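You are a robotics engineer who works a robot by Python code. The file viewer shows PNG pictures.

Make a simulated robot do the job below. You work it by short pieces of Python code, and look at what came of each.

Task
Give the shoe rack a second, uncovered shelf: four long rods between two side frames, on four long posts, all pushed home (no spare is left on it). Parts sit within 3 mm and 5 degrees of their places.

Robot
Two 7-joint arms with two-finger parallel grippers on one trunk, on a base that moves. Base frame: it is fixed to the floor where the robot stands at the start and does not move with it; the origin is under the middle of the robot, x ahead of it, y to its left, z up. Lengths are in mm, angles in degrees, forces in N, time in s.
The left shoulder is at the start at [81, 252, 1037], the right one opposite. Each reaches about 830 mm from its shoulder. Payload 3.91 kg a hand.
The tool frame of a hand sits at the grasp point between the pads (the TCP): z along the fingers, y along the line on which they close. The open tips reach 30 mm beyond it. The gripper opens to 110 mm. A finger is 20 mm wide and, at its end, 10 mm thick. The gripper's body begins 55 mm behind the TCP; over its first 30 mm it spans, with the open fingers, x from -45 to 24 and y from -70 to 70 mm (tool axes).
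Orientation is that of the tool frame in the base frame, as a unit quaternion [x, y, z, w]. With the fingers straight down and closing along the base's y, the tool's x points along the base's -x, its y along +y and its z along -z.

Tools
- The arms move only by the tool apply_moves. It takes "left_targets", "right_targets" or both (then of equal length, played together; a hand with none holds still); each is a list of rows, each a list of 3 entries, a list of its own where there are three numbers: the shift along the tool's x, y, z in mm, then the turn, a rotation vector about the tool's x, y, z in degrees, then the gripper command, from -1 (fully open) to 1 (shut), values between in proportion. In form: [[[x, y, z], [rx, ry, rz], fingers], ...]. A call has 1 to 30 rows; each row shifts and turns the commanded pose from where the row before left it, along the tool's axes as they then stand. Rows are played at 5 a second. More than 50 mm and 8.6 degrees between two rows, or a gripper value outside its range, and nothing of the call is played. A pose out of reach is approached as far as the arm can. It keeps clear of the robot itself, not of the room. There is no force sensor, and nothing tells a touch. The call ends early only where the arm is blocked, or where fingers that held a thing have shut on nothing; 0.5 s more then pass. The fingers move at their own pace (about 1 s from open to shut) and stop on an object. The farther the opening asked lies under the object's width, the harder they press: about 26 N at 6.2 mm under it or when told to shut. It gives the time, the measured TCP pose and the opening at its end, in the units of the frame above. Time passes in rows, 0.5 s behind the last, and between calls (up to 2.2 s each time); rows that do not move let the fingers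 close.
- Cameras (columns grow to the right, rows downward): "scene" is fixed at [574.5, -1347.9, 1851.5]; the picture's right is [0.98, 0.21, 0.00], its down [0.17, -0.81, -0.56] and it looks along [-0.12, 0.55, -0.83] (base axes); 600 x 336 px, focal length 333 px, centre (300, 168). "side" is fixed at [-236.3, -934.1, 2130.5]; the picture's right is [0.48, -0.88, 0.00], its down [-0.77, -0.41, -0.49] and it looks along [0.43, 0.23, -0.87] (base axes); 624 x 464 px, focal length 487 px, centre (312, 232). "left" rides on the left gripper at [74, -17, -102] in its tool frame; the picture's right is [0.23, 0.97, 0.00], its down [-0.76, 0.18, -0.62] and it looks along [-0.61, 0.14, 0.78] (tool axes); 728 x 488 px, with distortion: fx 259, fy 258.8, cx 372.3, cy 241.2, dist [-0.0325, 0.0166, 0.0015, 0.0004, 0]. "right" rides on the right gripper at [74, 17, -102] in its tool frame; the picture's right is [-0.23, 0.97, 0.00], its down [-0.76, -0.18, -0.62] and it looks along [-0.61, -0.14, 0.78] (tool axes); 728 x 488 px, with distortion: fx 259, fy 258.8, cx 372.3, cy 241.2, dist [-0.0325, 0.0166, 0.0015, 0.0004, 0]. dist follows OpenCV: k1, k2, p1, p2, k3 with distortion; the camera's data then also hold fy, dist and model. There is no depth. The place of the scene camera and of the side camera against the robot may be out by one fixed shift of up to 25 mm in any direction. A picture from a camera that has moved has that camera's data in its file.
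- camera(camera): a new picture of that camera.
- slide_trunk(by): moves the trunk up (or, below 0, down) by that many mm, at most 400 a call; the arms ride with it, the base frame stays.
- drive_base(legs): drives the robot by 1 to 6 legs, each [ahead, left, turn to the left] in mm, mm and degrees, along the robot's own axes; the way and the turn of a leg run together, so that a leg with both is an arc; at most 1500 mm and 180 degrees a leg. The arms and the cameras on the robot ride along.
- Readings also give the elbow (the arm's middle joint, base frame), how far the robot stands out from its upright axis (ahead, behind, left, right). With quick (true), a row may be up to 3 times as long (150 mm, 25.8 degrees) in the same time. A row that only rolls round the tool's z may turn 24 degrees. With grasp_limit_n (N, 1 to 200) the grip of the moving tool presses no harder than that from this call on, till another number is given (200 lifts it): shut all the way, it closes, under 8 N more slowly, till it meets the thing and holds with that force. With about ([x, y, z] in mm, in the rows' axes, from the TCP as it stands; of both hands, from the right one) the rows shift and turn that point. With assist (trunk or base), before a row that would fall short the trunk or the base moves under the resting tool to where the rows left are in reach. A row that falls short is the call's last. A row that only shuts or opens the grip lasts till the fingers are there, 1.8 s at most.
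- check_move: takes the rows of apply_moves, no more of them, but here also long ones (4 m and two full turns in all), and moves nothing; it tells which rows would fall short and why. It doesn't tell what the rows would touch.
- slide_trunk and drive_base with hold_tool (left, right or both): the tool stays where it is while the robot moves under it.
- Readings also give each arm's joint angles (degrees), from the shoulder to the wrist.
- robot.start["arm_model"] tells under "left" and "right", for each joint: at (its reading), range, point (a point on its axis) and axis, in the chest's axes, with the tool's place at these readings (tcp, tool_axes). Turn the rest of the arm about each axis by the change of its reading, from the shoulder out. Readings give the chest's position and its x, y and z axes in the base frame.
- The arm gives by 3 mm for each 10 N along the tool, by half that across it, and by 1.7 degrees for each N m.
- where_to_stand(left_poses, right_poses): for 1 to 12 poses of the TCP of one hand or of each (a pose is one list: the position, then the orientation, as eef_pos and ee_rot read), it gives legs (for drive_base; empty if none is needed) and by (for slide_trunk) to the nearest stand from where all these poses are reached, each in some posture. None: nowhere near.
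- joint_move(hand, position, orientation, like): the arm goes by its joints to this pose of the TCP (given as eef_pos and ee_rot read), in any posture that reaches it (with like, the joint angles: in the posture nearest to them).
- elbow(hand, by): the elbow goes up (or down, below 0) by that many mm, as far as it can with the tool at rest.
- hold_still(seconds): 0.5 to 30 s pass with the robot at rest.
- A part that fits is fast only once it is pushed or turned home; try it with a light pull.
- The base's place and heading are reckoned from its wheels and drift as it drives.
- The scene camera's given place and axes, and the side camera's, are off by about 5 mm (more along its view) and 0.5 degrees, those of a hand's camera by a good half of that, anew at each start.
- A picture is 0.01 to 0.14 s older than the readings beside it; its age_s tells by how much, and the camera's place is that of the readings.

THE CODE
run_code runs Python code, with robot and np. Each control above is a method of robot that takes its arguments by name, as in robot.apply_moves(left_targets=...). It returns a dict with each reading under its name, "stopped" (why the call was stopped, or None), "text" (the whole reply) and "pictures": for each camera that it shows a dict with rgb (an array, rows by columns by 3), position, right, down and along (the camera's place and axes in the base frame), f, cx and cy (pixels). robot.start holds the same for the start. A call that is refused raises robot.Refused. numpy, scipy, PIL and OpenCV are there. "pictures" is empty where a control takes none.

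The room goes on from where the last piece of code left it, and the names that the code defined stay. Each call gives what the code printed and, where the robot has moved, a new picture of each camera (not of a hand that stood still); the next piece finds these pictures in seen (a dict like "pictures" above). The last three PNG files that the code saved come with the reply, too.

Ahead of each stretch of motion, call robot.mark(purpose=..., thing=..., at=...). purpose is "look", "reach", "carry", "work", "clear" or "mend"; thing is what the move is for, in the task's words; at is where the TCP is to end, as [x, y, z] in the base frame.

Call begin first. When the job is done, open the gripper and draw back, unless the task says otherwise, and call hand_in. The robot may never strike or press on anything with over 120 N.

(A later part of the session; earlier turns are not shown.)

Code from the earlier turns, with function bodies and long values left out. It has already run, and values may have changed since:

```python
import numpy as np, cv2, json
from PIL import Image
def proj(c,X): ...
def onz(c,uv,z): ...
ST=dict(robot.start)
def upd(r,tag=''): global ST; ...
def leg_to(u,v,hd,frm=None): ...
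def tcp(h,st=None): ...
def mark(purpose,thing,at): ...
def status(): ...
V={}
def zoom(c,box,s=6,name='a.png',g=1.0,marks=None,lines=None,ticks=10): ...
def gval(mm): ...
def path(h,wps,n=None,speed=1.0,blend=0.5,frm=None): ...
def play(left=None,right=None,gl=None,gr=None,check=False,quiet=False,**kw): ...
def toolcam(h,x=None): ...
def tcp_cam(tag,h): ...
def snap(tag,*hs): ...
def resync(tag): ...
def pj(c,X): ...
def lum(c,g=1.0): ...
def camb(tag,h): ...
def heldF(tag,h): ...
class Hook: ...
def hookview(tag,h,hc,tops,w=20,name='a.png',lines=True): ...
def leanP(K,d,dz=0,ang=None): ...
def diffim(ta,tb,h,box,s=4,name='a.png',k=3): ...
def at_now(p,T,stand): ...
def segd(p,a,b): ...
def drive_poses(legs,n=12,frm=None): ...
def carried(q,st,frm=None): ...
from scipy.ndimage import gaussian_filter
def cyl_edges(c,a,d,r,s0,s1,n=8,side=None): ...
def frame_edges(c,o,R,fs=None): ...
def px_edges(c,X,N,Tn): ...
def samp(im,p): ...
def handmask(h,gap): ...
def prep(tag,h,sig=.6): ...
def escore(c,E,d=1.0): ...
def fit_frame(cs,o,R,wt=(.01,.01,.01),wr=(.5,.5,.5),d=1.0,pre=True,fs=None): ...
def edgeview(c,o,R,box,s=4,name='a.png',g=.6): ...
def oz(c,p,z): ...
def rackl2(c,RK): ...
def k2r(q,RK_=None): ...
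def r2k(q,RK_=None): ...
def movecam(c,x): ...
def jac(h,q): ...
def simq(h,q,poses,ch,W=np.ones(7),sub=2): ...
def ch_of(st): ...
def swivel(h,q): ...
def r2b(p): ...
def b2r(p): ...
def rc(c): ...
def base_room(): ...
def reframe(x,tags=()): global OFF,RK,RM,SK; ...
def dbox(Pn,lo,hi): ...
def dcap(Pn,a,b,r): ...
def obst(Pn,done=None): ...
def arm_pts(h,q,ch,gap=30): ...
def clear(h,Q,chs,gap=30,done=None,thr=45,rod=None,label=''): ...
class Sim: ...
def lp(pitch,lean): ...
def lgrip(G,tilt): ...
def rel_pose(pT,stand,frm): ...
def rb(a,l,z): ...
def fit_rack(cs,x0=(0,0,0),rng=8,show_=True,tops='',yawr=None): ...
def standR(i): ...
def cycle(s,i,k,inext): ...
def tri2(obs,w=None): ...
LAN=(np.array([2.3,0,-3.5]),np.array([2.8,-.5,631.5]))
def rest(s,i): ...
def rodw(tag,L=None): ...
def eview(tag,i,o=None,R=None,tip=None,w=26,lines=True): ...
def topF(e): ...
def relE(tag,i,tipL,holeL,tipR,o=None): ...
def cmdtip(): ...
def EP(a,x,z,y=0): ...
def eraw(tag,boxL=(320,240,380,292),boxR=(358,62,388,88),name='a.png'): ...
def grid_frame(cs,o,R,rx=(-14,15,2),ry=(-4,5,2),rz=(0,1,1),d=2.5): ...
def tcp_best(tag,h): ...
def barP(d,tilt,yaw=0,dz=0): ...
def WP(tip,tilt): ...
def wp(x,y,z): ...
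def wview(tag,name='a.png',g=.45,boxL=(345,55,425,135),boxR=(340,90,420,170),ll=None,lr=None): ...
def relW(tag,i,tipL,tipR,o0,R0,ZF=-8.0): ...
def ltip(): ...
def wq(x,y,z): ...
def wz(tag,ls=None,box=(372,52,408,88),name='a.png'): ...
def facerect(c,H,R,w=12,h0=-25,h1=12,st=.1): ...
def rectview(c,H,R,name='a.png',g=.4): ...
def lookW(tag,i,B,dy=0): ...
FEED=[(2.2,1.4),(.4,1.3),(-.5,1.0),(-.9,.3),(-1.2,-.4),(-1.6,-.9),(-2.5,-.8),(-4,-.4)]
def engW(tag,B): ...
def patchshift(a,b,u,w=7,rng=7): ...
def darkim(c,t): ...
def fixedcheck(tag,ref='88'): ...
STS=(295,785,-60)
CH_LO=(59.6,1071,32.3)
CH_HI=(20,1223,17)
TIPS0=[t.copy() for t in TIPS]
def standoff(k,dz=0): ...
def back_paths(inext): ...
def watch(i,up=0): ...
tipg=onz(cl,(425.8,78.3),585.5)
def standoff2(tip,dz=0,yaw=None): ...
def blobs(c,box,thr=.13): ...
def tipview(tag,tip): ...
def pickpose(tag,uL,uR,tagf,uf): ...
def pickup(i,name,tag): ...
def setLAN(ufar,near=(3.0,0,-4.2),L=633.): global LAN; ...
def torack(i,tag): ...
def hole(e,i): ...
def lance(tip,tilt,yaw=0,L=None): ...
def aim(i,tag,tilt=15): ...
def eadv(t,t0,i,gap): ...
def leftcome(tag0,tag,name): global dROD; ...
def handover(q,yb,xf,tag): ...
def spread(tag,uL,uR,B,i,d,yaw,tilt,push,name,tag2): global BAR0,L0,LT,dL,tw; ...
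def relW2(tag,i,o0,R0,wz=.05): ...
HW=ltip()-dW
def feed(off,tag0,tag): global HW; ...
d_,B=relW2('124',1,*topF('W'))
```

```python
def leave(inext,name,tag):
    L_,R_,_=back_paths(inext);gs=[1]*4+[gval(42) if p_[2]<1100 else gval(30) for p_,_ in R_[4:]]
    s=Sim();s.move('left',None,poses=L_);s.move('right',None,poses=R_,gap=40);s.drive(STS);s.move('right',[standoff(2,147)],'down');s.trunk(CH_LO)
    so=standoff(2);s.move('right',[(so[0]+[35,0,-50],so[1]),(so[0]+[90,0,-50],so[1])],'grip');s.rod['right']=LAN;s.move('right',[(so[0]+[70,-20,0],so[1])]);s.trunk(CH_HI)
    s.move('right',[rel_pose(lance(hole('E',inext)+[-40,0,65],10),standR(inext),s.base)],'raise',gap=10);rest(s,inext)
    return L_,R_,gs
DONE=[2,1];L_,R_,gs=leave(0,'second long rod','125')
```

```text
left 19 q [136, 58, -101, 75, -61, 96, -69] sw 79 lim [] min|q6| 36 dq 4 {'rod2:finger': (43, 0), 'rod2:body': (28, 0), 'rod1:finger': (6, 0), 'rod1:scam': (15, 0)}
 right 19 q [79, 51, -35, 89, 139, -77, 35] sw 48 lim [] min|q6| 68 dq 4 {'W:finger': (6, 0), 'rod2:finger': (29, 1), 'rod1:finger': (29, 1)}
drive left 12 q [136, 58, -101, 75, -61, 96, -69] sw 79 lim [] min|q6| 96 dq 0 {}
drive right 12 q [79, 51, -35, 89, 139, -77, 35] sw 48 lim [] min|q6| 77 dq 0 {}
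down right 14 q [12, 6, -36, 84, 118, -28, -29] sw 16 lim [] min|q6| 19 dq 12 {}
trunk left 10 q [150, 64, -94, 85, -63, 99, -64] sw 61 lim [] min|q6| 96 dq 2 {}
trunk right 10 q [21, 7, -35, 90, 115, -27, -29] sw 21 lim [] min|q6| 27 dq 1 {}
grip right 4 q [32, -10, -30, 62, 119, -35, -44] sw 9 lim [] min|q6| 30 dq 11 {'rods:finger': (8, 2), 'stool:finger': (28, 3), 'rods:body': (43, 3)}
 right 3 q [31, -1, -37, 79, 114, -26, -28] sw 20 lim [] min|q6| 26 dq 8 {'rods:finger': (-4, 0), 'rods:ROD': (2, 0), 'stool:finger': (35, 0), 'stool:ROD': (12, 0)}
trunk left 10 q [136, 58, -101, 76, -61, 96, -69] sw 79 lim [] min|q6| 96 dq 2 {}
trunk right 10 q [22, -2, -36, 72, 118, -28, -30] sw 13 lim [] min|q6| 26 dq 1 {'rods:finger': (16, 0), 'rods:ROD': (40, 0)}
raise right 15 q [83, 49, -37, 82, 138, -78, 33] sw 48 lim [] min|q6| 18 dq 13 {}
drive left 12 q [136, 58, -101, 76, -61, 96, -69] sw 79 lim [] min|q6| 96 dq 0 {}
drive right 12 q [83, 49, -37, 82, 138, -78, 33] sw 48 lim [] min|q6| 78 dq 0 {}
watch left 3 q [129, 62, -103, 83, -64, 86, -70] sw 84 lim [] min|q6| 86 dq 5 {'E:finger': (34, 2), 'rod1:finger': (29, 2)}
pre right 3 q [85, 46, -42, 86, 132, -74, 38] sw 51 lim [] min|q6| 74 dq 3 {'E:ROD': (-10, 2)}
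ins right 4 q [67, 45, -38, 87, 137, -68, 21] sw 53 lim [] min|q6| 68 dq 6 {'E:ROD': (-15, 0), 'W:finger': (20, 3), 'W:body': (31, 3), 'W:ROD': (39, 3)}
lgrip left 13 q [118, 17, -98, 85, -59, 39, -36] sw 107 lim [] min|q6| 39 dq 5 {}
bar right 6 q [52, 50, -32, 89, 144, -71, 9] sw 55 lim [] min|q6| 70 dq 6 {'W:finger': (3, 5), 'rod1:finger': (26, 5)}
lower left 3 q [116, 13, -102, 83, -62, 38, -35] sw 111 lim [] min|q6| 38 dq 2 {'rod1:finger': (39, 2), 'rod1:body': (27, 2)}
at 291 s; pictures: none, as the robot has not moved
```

```python
def doleave(name,tag):
    mark('clear',name+' and west side frame',R_[-1][0])
    play(left=L_,right=R_,gl=[gval(30)]*6+[gval(50)]*(len(L_)-6),gr=gs)
    snap(tag,'left','right','scene','side');fixedcheck(tag)
def tostool(k,name,tag):
    s=Sim();s.drive(STS);mark('reach',name,standoff(k)[0]+[85,0,-50])
    upd(robot.drive_base(legs=[leg_to(*STS)]));resync(tag);status()
    cl=camb(tag,'left');u,v=pj(cl,TIPS0[k])[0].astype(int);a=zoom(cl,(u-25,v-25,u+25,v+25),12,None,.8,marks=proj(cl,np.array(TIPS0[k:])))
    cr=camb(tag,'right');u,v=pj(cr,TIPS0[k]+[635,12,0])[0].astype(int);b=zoom(cr,(u-25,v-25,u+25,v+25),12,None,.9);Image.fromarray(np.hstack([a,b])).save('a.png')
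doleave('second long rod','125');tostool(2,'third long rod','126')
```

```text
left t 295.4 at [ 572.5  -63.4 1227.5] err [ 0.2  1.9 -1.3] rot [0.27, 0.34, -0.22] gap 50.3 q [ 136.   58. -102.   75.  -60.   96.  -70.] elb [ 706.  238. 1310.]
right t 295.4 at [ -50.6  -32.2 1247.5] err [-0.6 -0.1 -2.5] rot [-0.05, 0.02, 0.01] gap 30.2 q [ 79.  50. -34.  88. 138. -77.  35.] elb [-309.  228. 1132.]
scene topNW(-2.9,-0.6) topSW(-3.7,0.0) topNE(0.1,0.8) topSE(-0.6,0.6) lowNW(-1.3,0.2) lowSW(-1.7,0.1) lowNE(-1.0,0.4) lowSE(-1.3,0.5) footNW(-52.0,-0.3) footSW(0.1,-0.0) footNE(0.0,-0.0) footSE(-0.0,-0.0)
side topNW(-4.4,0.5) topNE(1.4,0.5) topSE(0.0,0.5) lowNW(-3.5,1.1) lowNE(-0.9,0.2) lowSE(-0.9,0.7) footNW(-2.2,-0.4) footNE(4.7,-2.3) footSE(0.0,-0.0)
drive left 12 q [136, 58, -102, 75, -60, 96, -70] sw 80 lim [] min|q6| 96 dq 0 {}
drive right 12 q [79, 50, -34, 88, 138, -77, 35] sw 47 lim [] min|q6| 77 dq 0 {}
t 298.0 base [293.6 781.2 -59.1] trunk [-471.0, 43.0] out [569.0, 280.0, 586.0, 575.0]
left [ 895.1  539.5 1228.3] z [-0.256, -0.247, -0.935] x [-0.821, -0.456, 0.345] gap 50.3 q [ 136.   58. -102.   76.  -60.   96.  -70.] elb [ 848.  863. 1313.]
right [ 350.2  234.1 1248.5] z [0.833, 0.525, -0.172] x [-0.534, 0.845, -0.004] gap 30.2 q [ 79.  51. -34.  88. 138. -77.  35.] elb [ -10.  315. 1131.]
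at 298 s; pictures: scene, right, left, side, a.png
```

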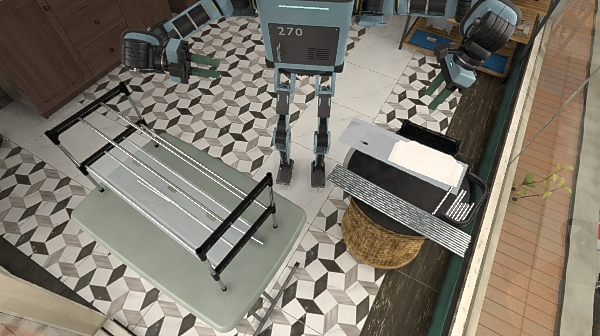

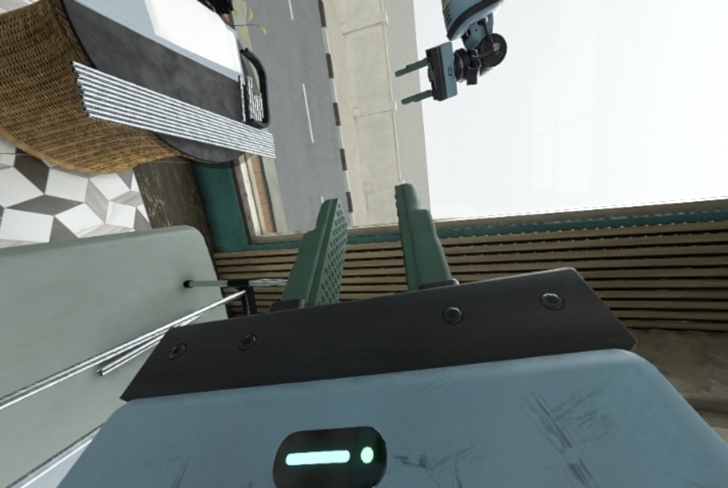

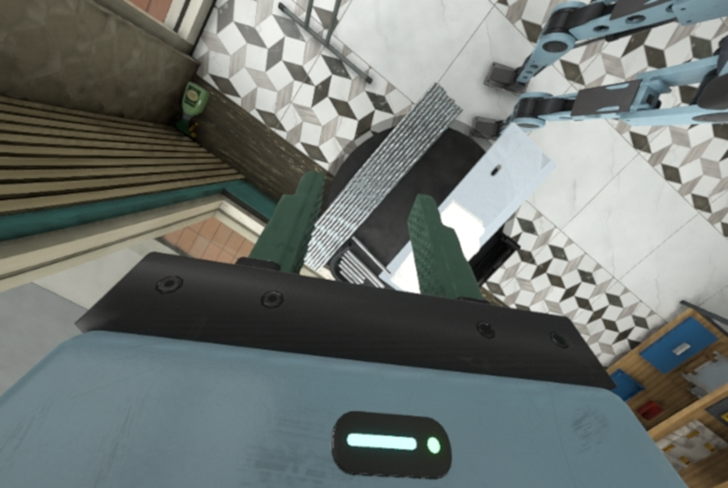

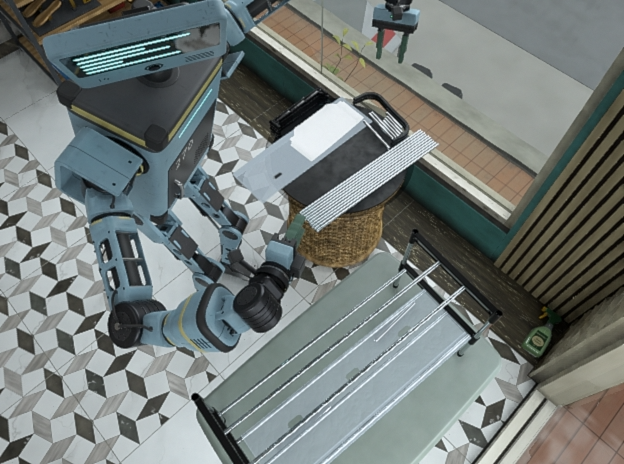

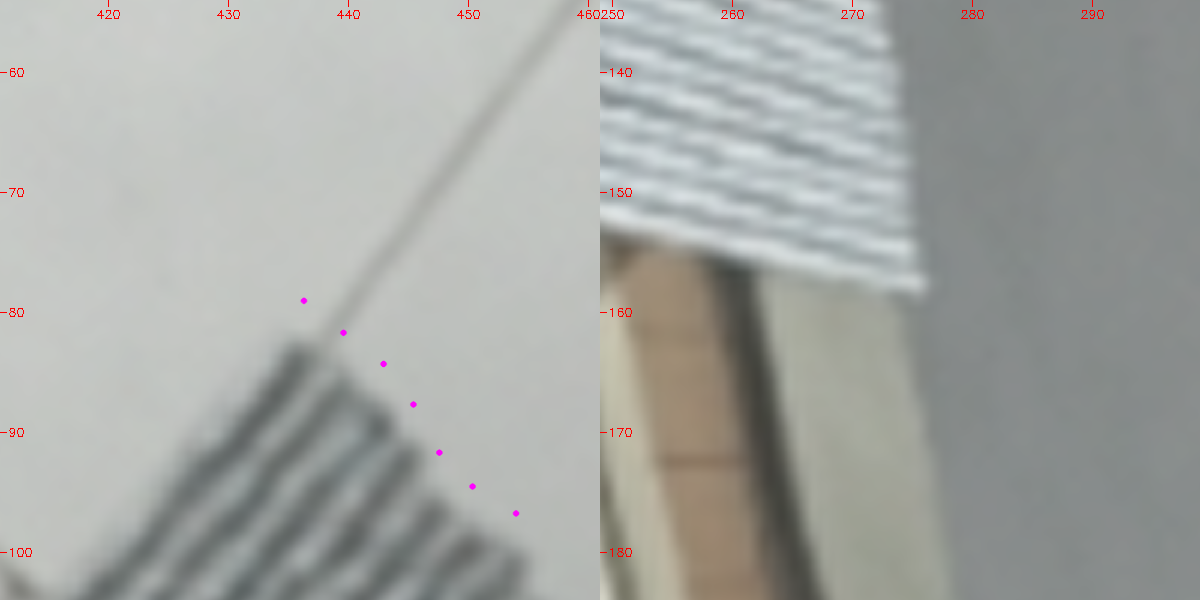

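```python
def godown(tag0,uL,uf,tag):
    global tipg
    tipg=onz(camb(tag0,'left'),uL,585.5);f_=onz(camb(tag0,'right'),uf,585.5);yaw=np.degrees(np.arctan2(f_[1]-tipg[1],f_[0]-tipg[0]));print(tipg,yaw)
    ps=path('right',[standoff2(tipg,147,yaw)],speed=.8);s=Sim();s.move('right',None,poses=ps)
    play(right=ps,gr=gval(30));upd(robot.slide_trunk(by=-147));resync(tag);status();tipview(tag,tipg)
godown('126',(436,83),(275.8,157.7),'127')
```

```text
[620.6 509.  585.5] 1.5473325299919354
 right 18 q [13, 4, -35, 81, 118, -29, -31] sw 14 lim [] min|q6| 20 dq 10 {}
right t 302.0 at [545.1 506.4 776.9] err [-0.6  0.3 -0.6] rot [-0.08, -0.14, 0.12] gap 30.2 q [ 12.   3. -34.  81. 118. -30. -31.] elb [ 94. 624. 884.]
t 304.3 base [293.6 781.4 -59.1] trunk [-324.0, 190.0] out [569.0, 312.0, 601.0, 334.0]
left [ 893.8  539.1 1082.6] z [-0.253, -0.247, -0.935] x [-0.821, -0.456, 0.343] gap 50.3 q [121.  60. -52.  86. -76. 113. -58.] elb [ 880.  827. 1075.]
right [545.8 504.8 630.6] z [1.0, 0.025, 0.001] x [-0.025, 1.0, 0.004] gap 30.2 q [ 21.   5. -35.  89. 115. -28. -30.] elb [ 85. 613. 732.]
at 304 s; pictures: scene, right, left, side, a.png
```

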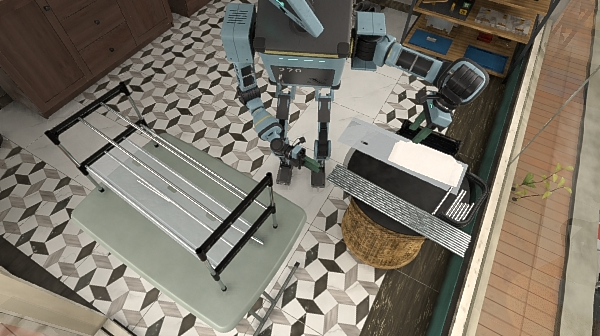

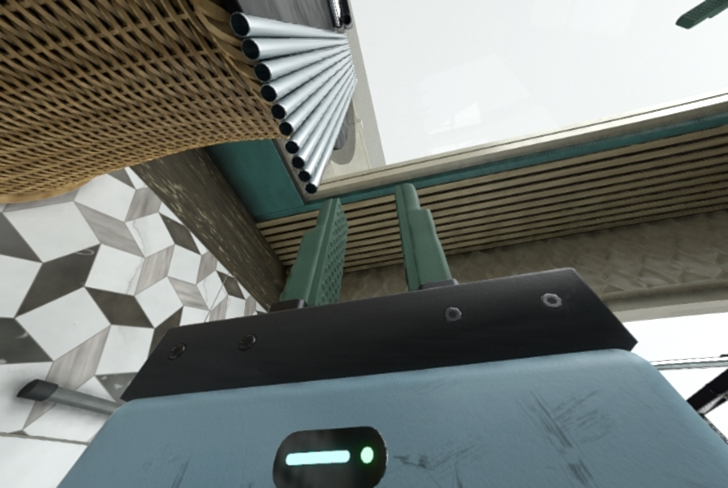

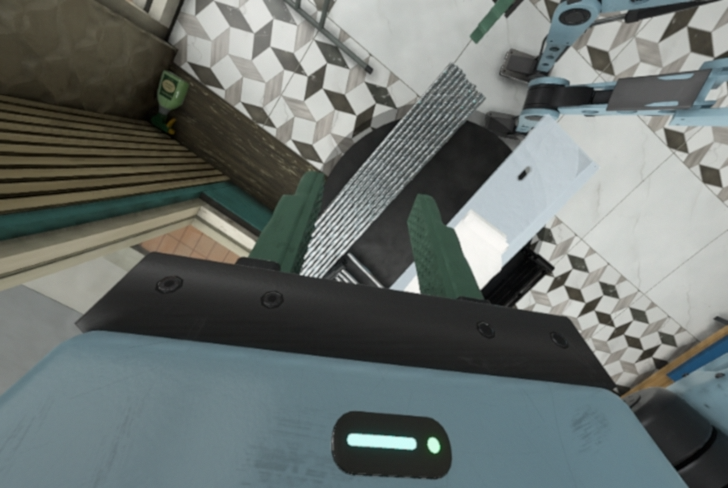

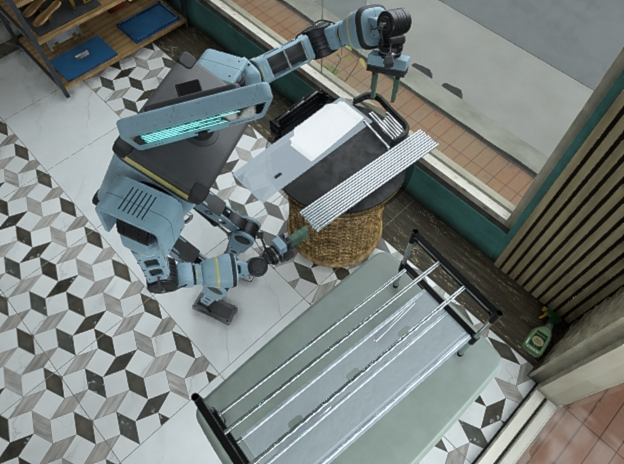

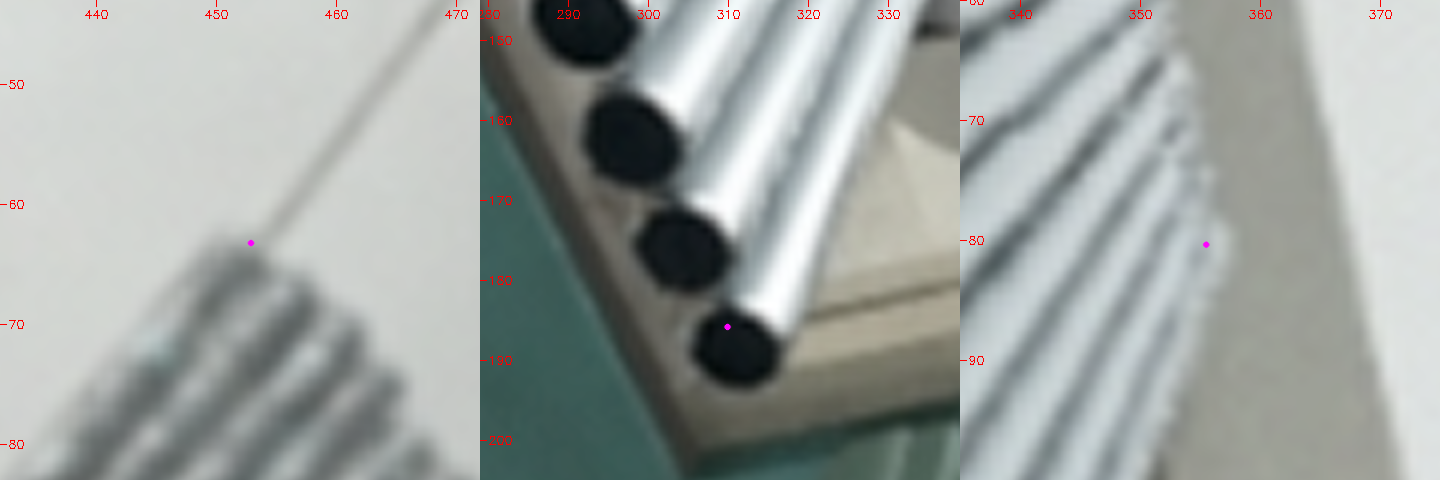

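```python
tip,g=pickpose('127',(452.3,63.6),(311.0,188.7),'126',(275.8,157.7))
print(tip,g)
status()
```

```text
[621.1 506.7 585.2] [0.19, 1.94] [1258.1  526.2  585.5] 1.7539257060127655 [[355.2  78.6]]
[621.1 506.7 585.2] (array([626.2, 503.3, 585.2]), array([[-0.,  0.,  1.],
       [ 1.,  0.,  0.],
       [ 0.,  1., -0.]]))
t 304.3 base [293.6 781.4 -59.1] trunk [-324.0, 190.0] out [569.0, 312.0, 601.0, 334.0]
left [ 893.8  539.1 1082.6] z [-0.253, -0.247, -0.935] x [-0.821, -0.456, 0.343] gap 50.3 q [121.  60. -52.  86. -76. 113. -58.] elb [ 880.  827. 1075.]
right [545.8 504.8 630.6] z [1.0, 0.025, 0.001] x [-0.025, 1.0, 0.004] gap 30.2 q [ 21.   5. -35.  89. 115. -28. -30.] elb [ 85. 613. 732.]
at 304 s; pictures: none, as the robot has not moved
```

```python
play(right=path('right',[(g[0]-g[1][:,2]*50,g[1]),g],speed=.35))
status()
V=snap('128','right','left')
import inspect
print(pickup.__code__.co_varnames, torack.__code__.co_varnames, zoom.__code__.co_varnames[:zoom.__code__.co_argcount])
```

```text
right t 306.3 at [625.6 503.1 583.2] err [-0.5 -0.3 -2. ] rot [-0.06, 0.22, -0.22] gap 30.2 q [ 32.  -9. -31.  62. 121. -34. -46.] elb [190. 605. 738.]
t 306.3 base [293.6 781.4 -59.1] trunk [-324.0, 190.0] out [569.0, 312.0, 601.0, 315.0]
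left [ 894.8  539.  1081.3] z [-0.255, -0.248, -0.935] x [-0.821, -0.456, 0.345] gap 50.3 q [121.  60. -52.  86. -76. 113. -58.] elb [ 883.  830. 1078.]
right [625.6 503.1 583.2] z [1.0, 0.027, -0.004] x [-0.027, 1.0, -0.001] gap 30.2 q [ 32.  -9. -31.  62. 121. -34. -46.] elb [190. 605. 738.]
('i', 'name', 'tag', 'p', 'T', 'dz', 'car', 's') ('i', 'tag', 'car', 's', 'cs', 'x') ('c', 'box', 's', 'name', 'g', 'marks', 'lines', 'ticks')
at 306 s; pictures: scene, right, side
```

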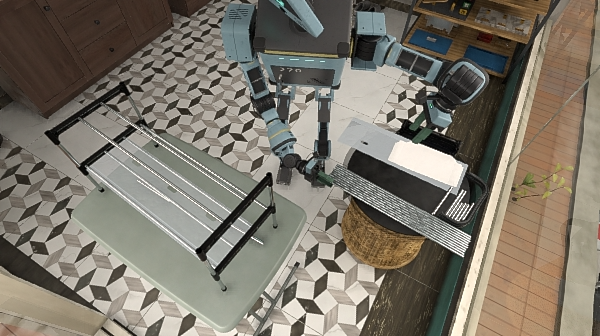

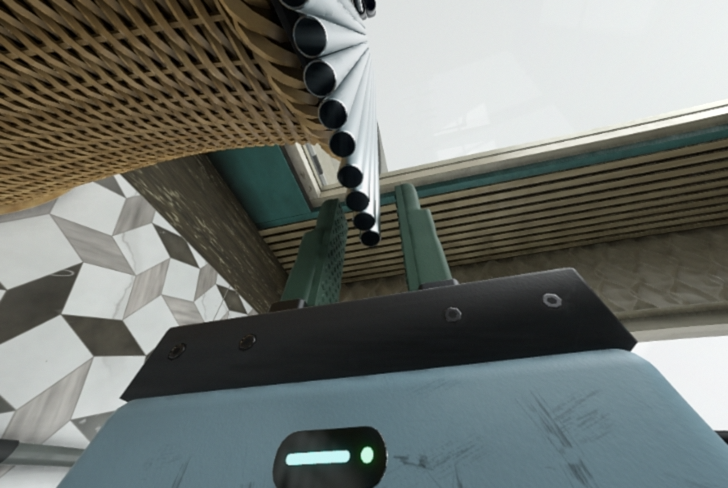

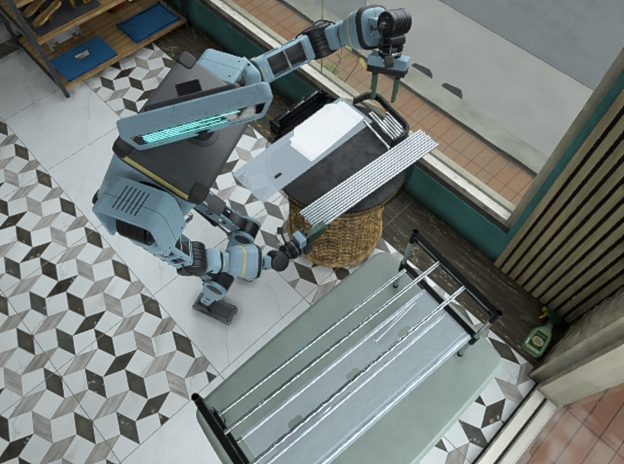

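```python
car=pickup(0,'third long rod','129')
status()
zoom(V['right'],(340,50,400,110),12,'a.png')
```

```text
right t 308.6 at [611.7 484.3 634.6] err [-0.5  0.9 -0.6] rot [-0.35, 0.21, 0.07] gap 9.3 q [ 31.  -1. -38.  78. 115. -26. -29.] elb [147. 580. 730.]
Traceback (most recent call last):
  File "code184", line 1, in <module>
    car=pickup(0,'third long rod','129')
  File "code166", line 6, in pickup
    snap(tag+'a');upd(robot.slide_trunk(by=147))
    ~~~~^^^^^^^^^
  File "code27", line 5, in snap
    V[tag]={h:rc(robot.camera(camera=h)['pictures'][h]) for h in (hs or('left','right'))};V[tag]['st']=dict(ST);V[tag]['cmd']=dict(CMD)
    ~^^^^^
TypeError: 'NoneType' object does not support item assignment
at 309 s; pictures: scene, right, side
```

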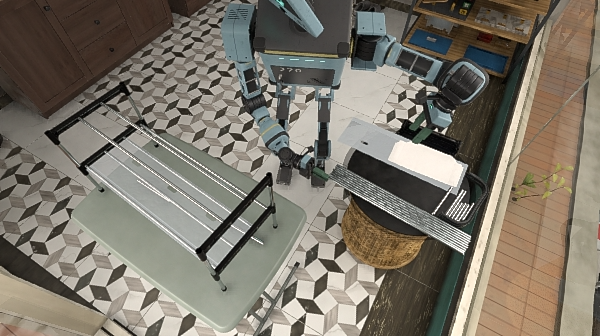

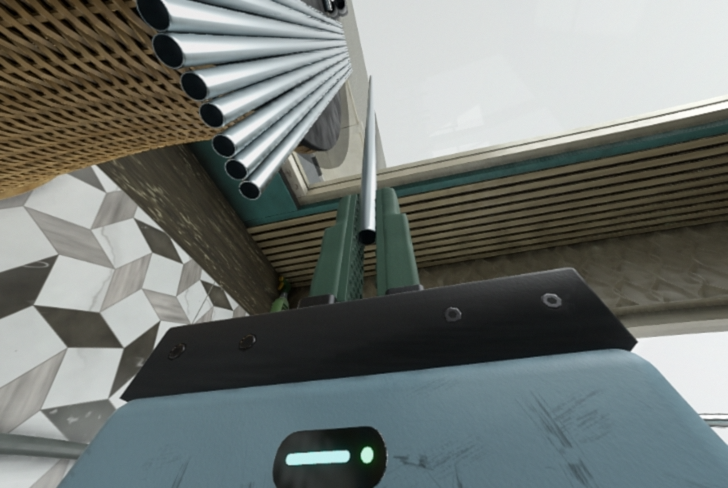

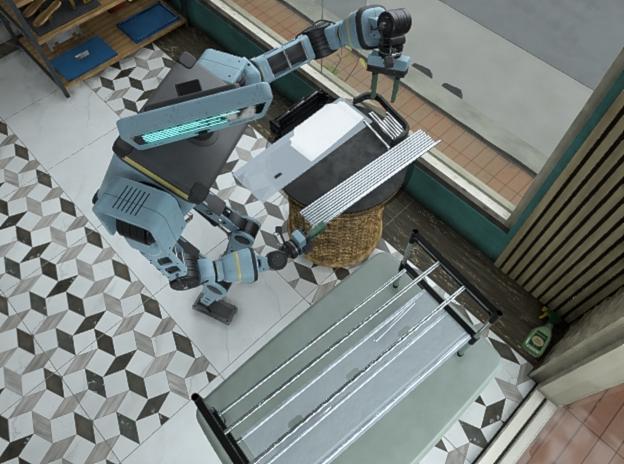

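```python
import gc, os, inspect
c=[o for o in gc.get_objects() if isinstance(o,dict) and '88' in o and '127' in o]
print(len(c))
if c: V=c[0]
else: V={}
print(os.getcwd(),sorted(os.listdir('.'))[:80])
```

```text
0
/workdir/runs/start0 ['.link', '.mark', '.new', '.shown', 'a.png', 'b.png', 'c.png', 'now.json', 'pics', 'printed.txt']
at 309 s; pictures: none, as the robot has not moved
```

```python
i=0;tag='129'
snap(tag+'a');upd(robot.slide_trunk(by=147))
dz=1305-ST['left_elbow'][2]
if dz>30: upd(robot.elbow(hand='left',by=float(dz)))
resync(tag+'b');status()
car=rel_pose(lance(hole('E',i)+[-40,0,65],10),standR(i),base_room())
s=Sim();s.rod['right']=LAN;s.move('right',[car],'raise',gap=10);rest(s,i)
im=np.hstack([zoom(V['129b']['right'],(355,60,385,90),20,None,1.5),zoom(V['129b']['right'],(353,222,383,252),20,None,.6,marks=pj(toolcam('right'),LAN[0]))]);Image.fromarray(im).save('a.png');print(LAN)
```

```text
t 312.6 base [293.6 781.4 -59.1] trunk [-471.0, 43.0] out [569.0, 280.0, 584.0, 315.0]
left [ 894.3  539.9 1228.1] z [-0.256, -0.247, -0.935] x [-0.821, -0.456, 0.345] gap 50.3 q [131.  58. -93.  76. -64.  98. -68.] elb [ 853.  861. 1298.]
right [611.3 484.4 781.1] z [1.0, 0.03, -0.004] x [-0.03, 1.0, -0.004] gap 9.3 q [ 23.  -3. -36.  68. 120. -29. -33.] elb [154. 593. 890.]
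raise right 15 q [84, 49, -40, 81, 139, -78, 32] sw 49 lim [] min|q6| 18 dq 12 {}
drive left 12 q [131, 58, -93, 76, -64, 98, -68] sw 75 lim [] min|q6| 98 dq 0 {}
drive right 12 q [84, 49, -40, 81, 139, -78, 32] sw 49 lim [] min|q6| 78 dq 0 {}
watch left 3 q [123, 62, -96, 82, -66, 88, -70] sw 81 lim [] min|q6| 88 dq 5 {'E:finger': (34, 2), 'rod1:finger': (29, 2)}
pre right 3 q [86, 46, -44, 85, 133, -73, 36] sw 53 lim [] min|q6| 73 dq 3 {'E:ROD': (-10, 2)}
ins right 4 q [68, 45, -41, 85, 139, -67, 19] sw 54 lim [] min|q6| 67 dq 6 {'E:ROD': (-15, 0), 'W:finger': (20, 3), 'W:body': (31, 3), 'W:ROD': (39, 3)}
lgrip left 13 q [113, 17, -92, 84, -64, 43, -35] sw 101 lim [] min|q6| 43 dq 5 {}
bar right 6 q [54, 50, -35, 88, 146, -70, 8] sw 57 lim [] min|q6| 70 dq 6 {'W:finger': (3, 5), 'rod1:finger': (26, 5)}
lower left 3 q [112, 13, -97, 82, -68, 42, -33] sw 105 lim [] min|q6| 42 dq 2 {'rod1:finger': (39, 2), 'rod1:body': (27, 2)}
(array([ 3. ,  0. , -4.2]), array([ 10.1,  -1.2, 628.8]))
at 313 s; pictures: scene, right, left, side, a.png
```

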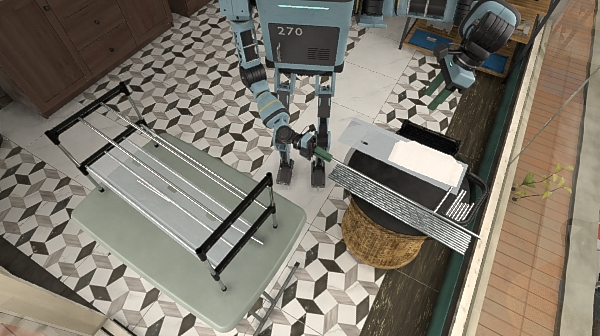

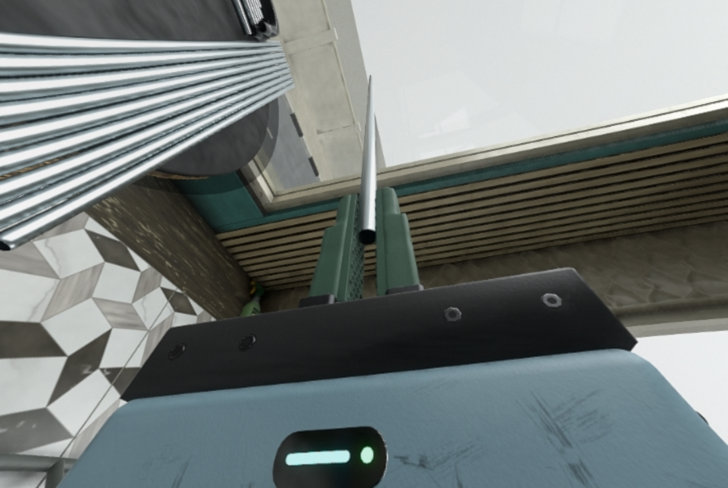

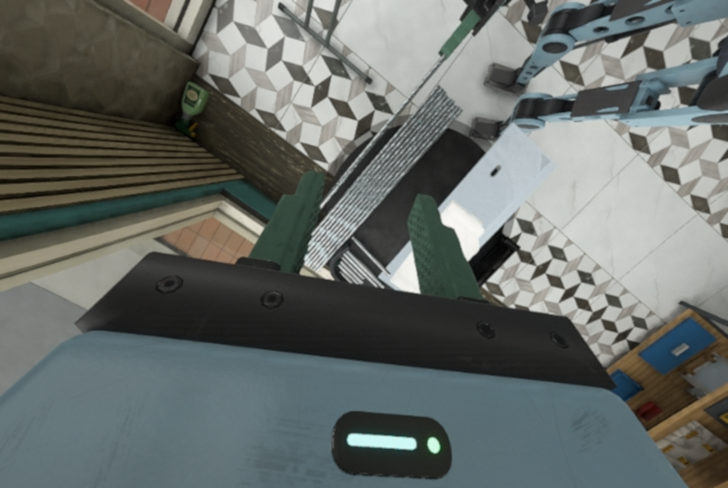

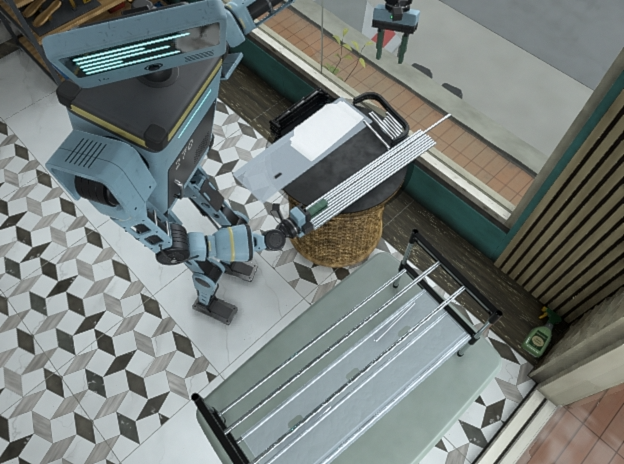

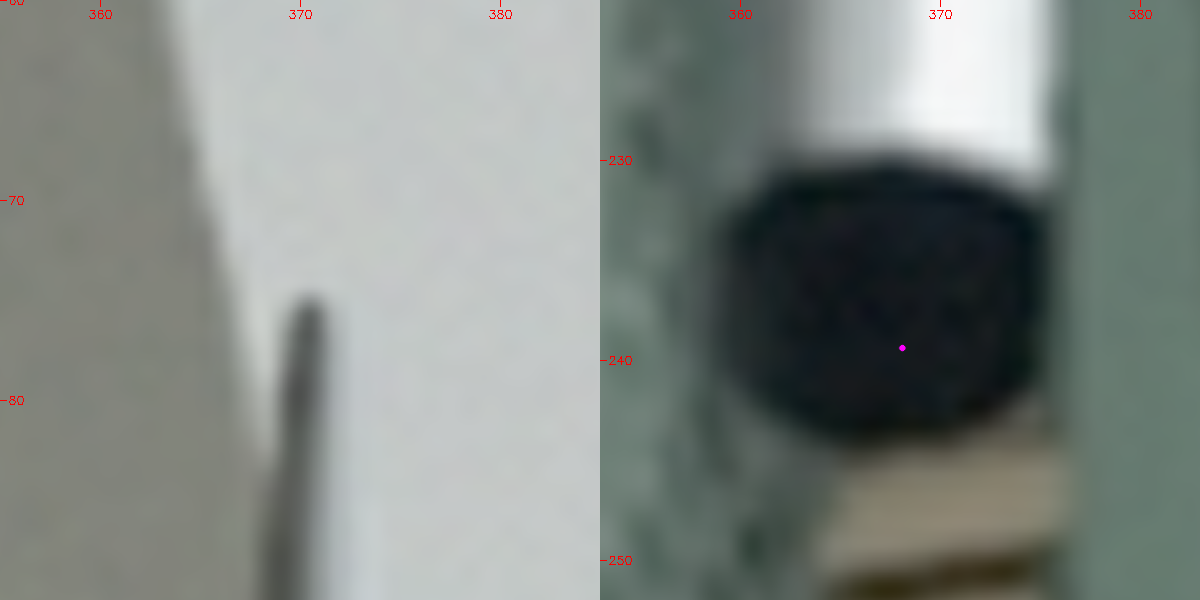

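```python
setLAN((371.1,76.6),near=(3.6,0,-3.4))
import json
sc=[f[:3] for f in sorted(os.listdir('pics')) if f.endswith('_scene.png')]
print(open('pics/%s_scene.json'%sc[-1]).read()[:600])
sel=[n for n in sc if 355<int(n)<440]
print(sel)
from PIL import ImageDraw
ims=[]
for n in sel[:60]:
    im=Image.open('pics/%s_scene.png'%n).convert('RGB').crop((30,40,330,320)).resize((190,177));ImageDraw.Draw(im).text((2,2),n,fill=(255,255,0));ims.append(np.array(im))
while len(ims)%10: ims.append(ims[0]*0)
Image.fromarray(np.vstack([np.hstack(ims[k:k+10]) for k in range(0,len(ims),10)])).save('a.png')
```

```text
(array([ 3.6,  0. , -3.4]), array([  4.9,  -1.2, 629.6]))
{"position": [575.1, -1347.6, 1851.5], "right": [0.9786, 0.2056, 0.0], "down": [0.1697, -0.8078, -0.5645], "along": [-0.1161, 0.5525, -0.8254], "f": 333.1, "cx": 300.0, "cy": 168.0, "age_s": 0.038}
['356', '360', '364', '368', '371', '376', '380', '385', '389', '393', '398', '402', '407', '411', '415', '419', '423', '427', '431', '434', '438']
at 313 s; pictures: a.png
```

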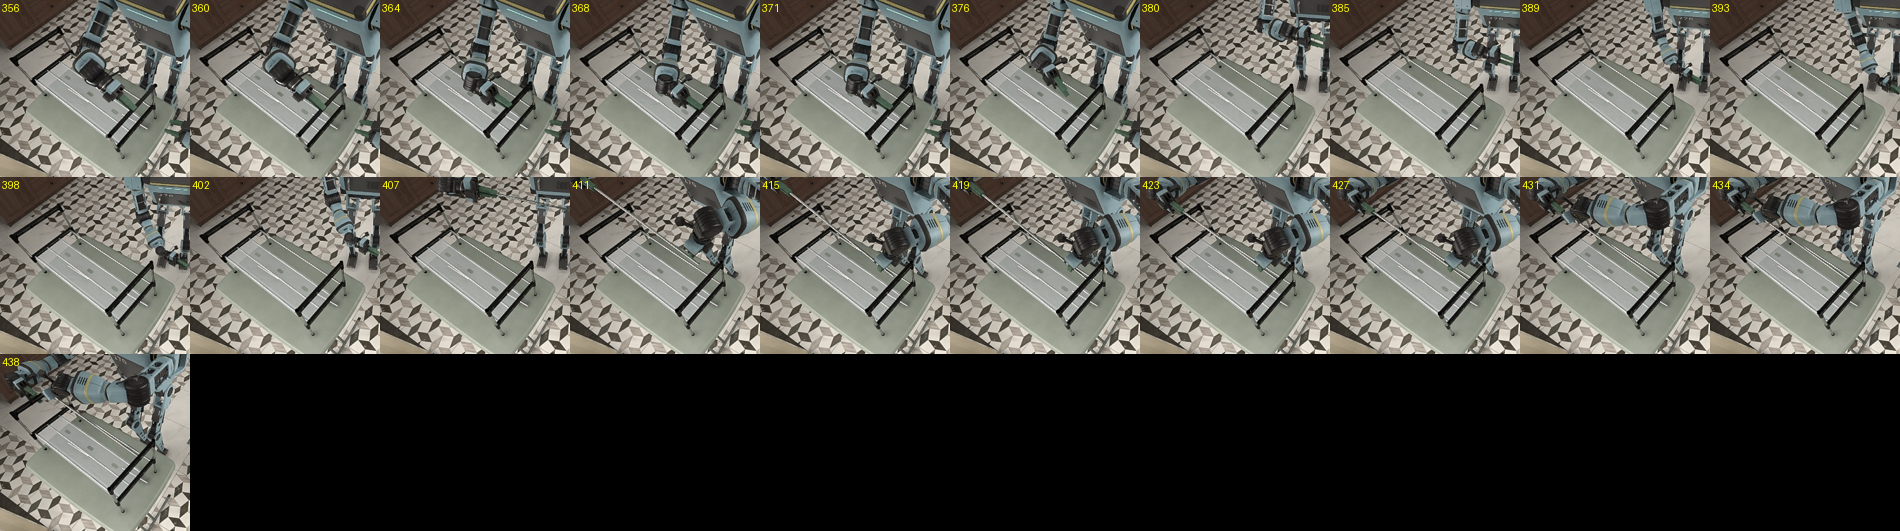

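```python
V['88']={}
for n in('scene','side'):
    V['88'][n]={'rgb':np.median([np.array(Image.open('pics/%s_%s.png'%(k,n)).convert('RGB')) for k in('385','389','393','398','402')],0).astype(np.uint8)}
snap('129c','scene','side');fixedcheck('129c')
x=torack(0,'130');print(x)
```

```text
scene topNW(-0.9,-0.3) topSW(-1.2,0.0) topNE(0.3,-0.0) topSE(-0.4,0.1) lowNW(-0.1,0.6) lowSW(-0.6,0.1) lowNE(-0.0,-0.2) lowSE(-0.0,-0.1) footNW(0.2,0.2) footSW(0.0,0.0) footNE(-0.0,0.1) footSE(0.0,0.0)
side topNW(-1.8,0.1) topNE(0.2,0.2) topSE(-0.5,0.1) lowNW(-1.2,0.2) lowNE(-0.2,0.0) lowSE(-0.1,0.4) footNW(-0.5,0.5) footNE(-0.1,0.0) footSE(0.0,0.0)
right t 316.9 at [ 358.1  203.8 1250.8] err [-0.5  0.9 -0.7] rot [-0.03, -0.36, -0.04] gap 9.3 q [ 84.  49. -39.  81. 139. -78.  32.] elb [   6.  309. 1147.]
drive left 12 q [132, 58, -95, 76, -63, 98, -68] sw 76 lim [] min|q6| 98 dq 0 {}
drive right 12 q [84, 49, -39, 81, 139, -78, 32] sw 49 lim [] min|q6| 78 dq 0 {}
t 319.9 base [198.8 412.5 -91.3] trunk [-471.0, 43.0] out [579.0, 280.0, 584.0, 569.0]
left [ 578.2 -113.1 1228.1] z [-0.348, -0.073, -0.935] x [-0.937, 0.052, 0.345] gap 50.3 q [132.  58. -95.  76. -63.  98. -68.] elb [ 711.  182. 1301.]
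right [ -55.4 -110.8 1251. ] z [0.985, -0.03, -0.172] x [0.03, 1.0, -0.001] gap 9.3 q [ 84.  49. -39.  81. 139. -78.  32.] elb [-302.  165. 1148.]
rack [3.43, -5.24, -0.02, -0.41] score 52.2 was 17.4
rack [4.26, -5.03, -0.23, -0.49] score 18.3 was 17.2
[ 4.3 -5.  -0.2 -0.5]
at 320 s; pictures: scene, right, left, side, a.png, b.png
```

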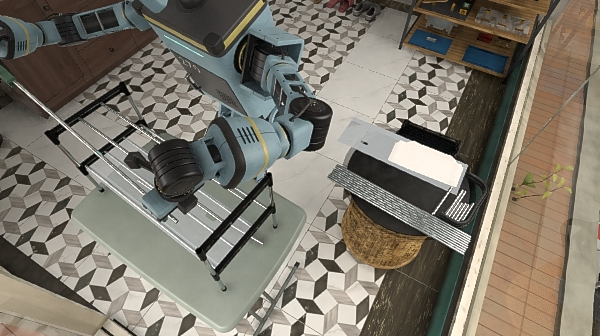

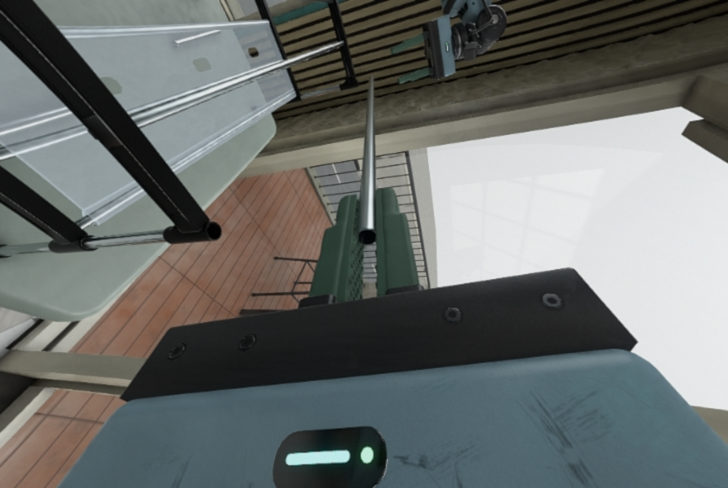

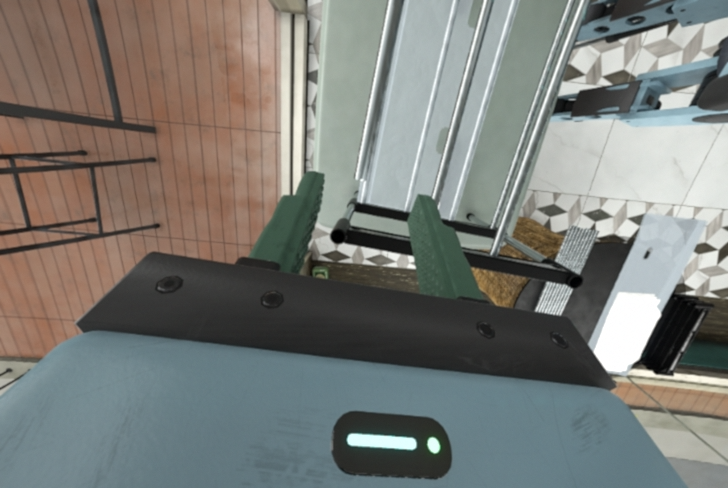

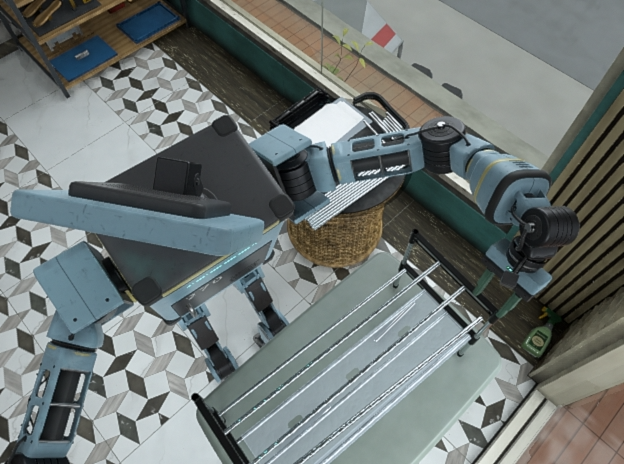

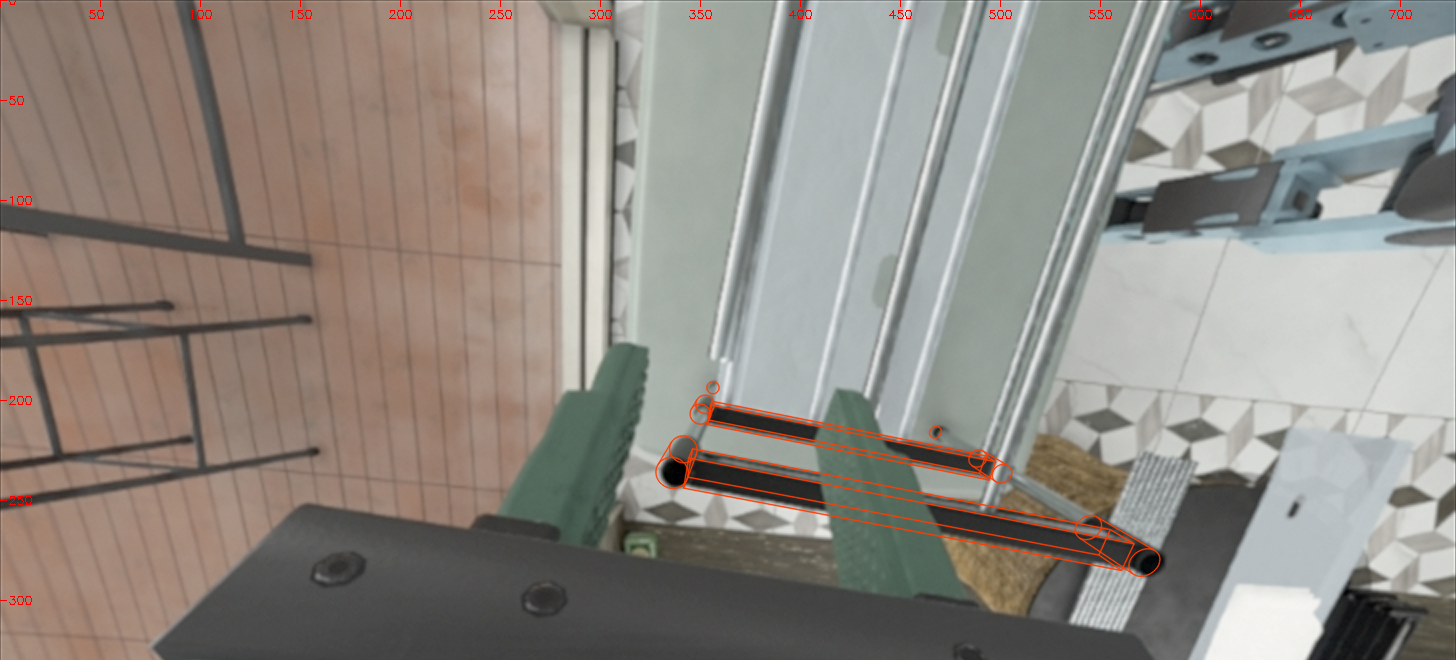

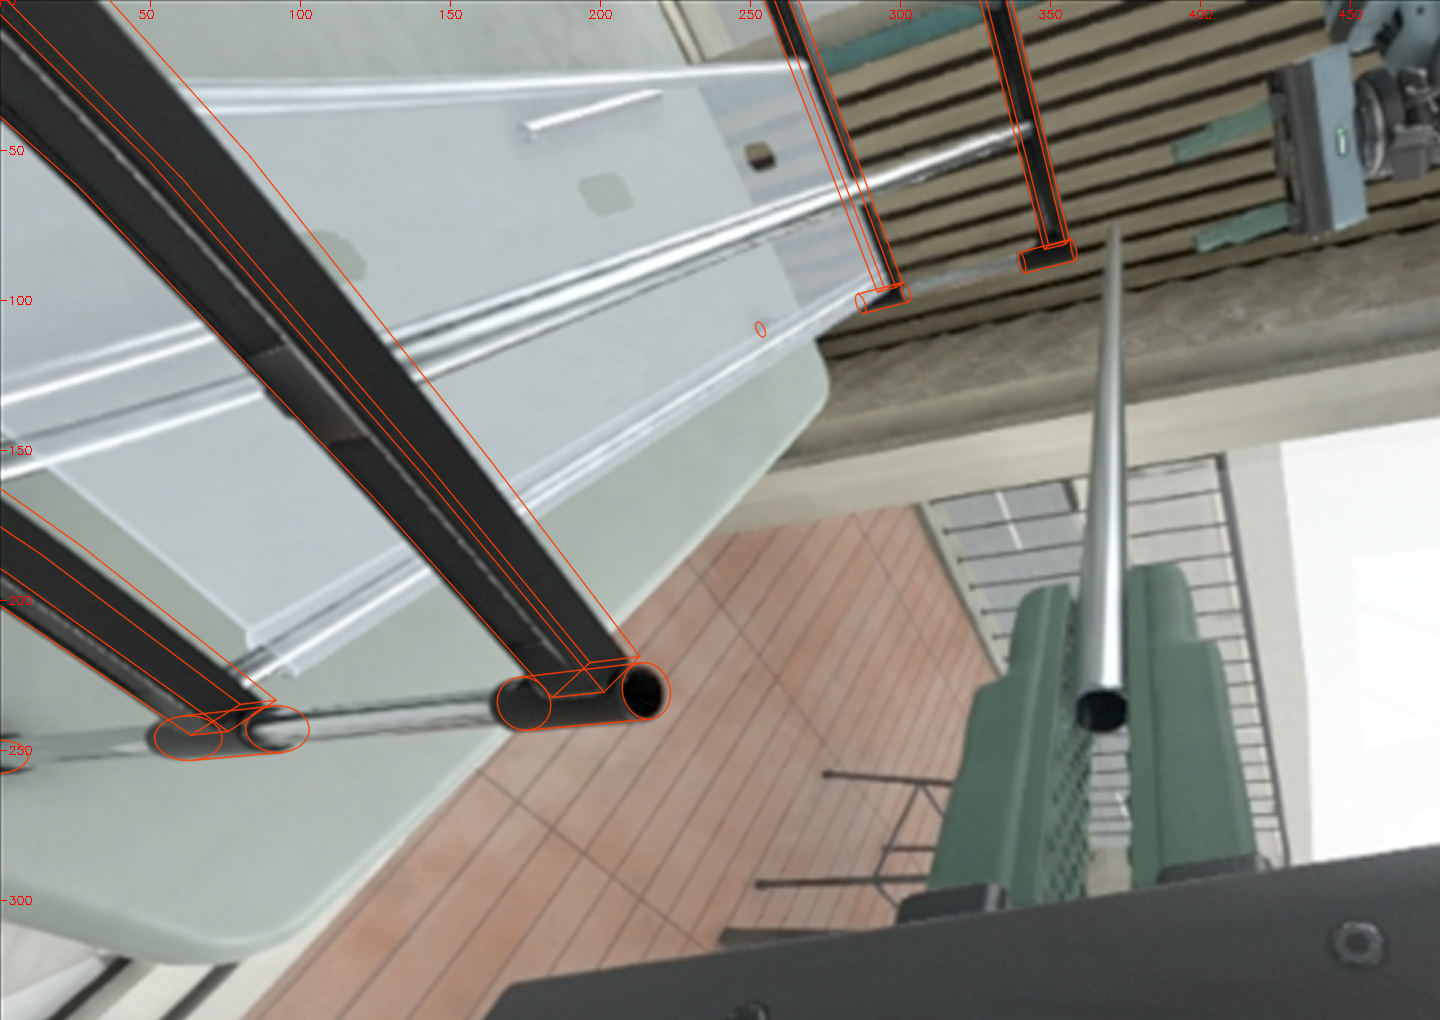

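```python
reframe(x[:3],['130']);aim(0,'131');status()
```

```text
left t 321.2 at [ 590.2 -110.4 1143.9] err [-1.1 -0.5  0.1] rot [0.14, 0.18, -0.19] gap 50.3 q [124.  63. -96.  80. -66.  89. -71.] elb [ 723.  201. 1264.]
right t 321.2 at [  -0.6 -121.3 1239. ] err [-0.4 -1.3 -0.1] rot [0.07, 0.09, 0.17] gap 9.3 q [ 87.  43. -44.  81. 132. -76.  35.] elb [-275.  139. 1149.]
tip-hole [-10.1   1.   -1.5]
tip-hole [-10.1   1.   -1.5]
t 321.2 base [192.8 418.1 -91.1] trunk [-471.0, 43.0] out [598.0, 280.0, 600.0, 542.0]
left [ 590.2 -110.4 1143.9] z [-0.345, -0.079, -0.935] x [-0.939, 0.032, 0.344] gap 50.3 q [124.  63. -96.  80. -66.  89. -71.] elb [ 723.  201. 1264.]
right [  -0.6 -121.3 1239. ] z [0.966, 0.001, -0.26] x [-0.001, 1.0, 0.001] gap 9.3 q [ 87.  43. -44.  81. 132. -76.  35.] elb [-275.  139. 1149.]
at 321 s; pictures: scene, right, left, side, a.png, b.png
```

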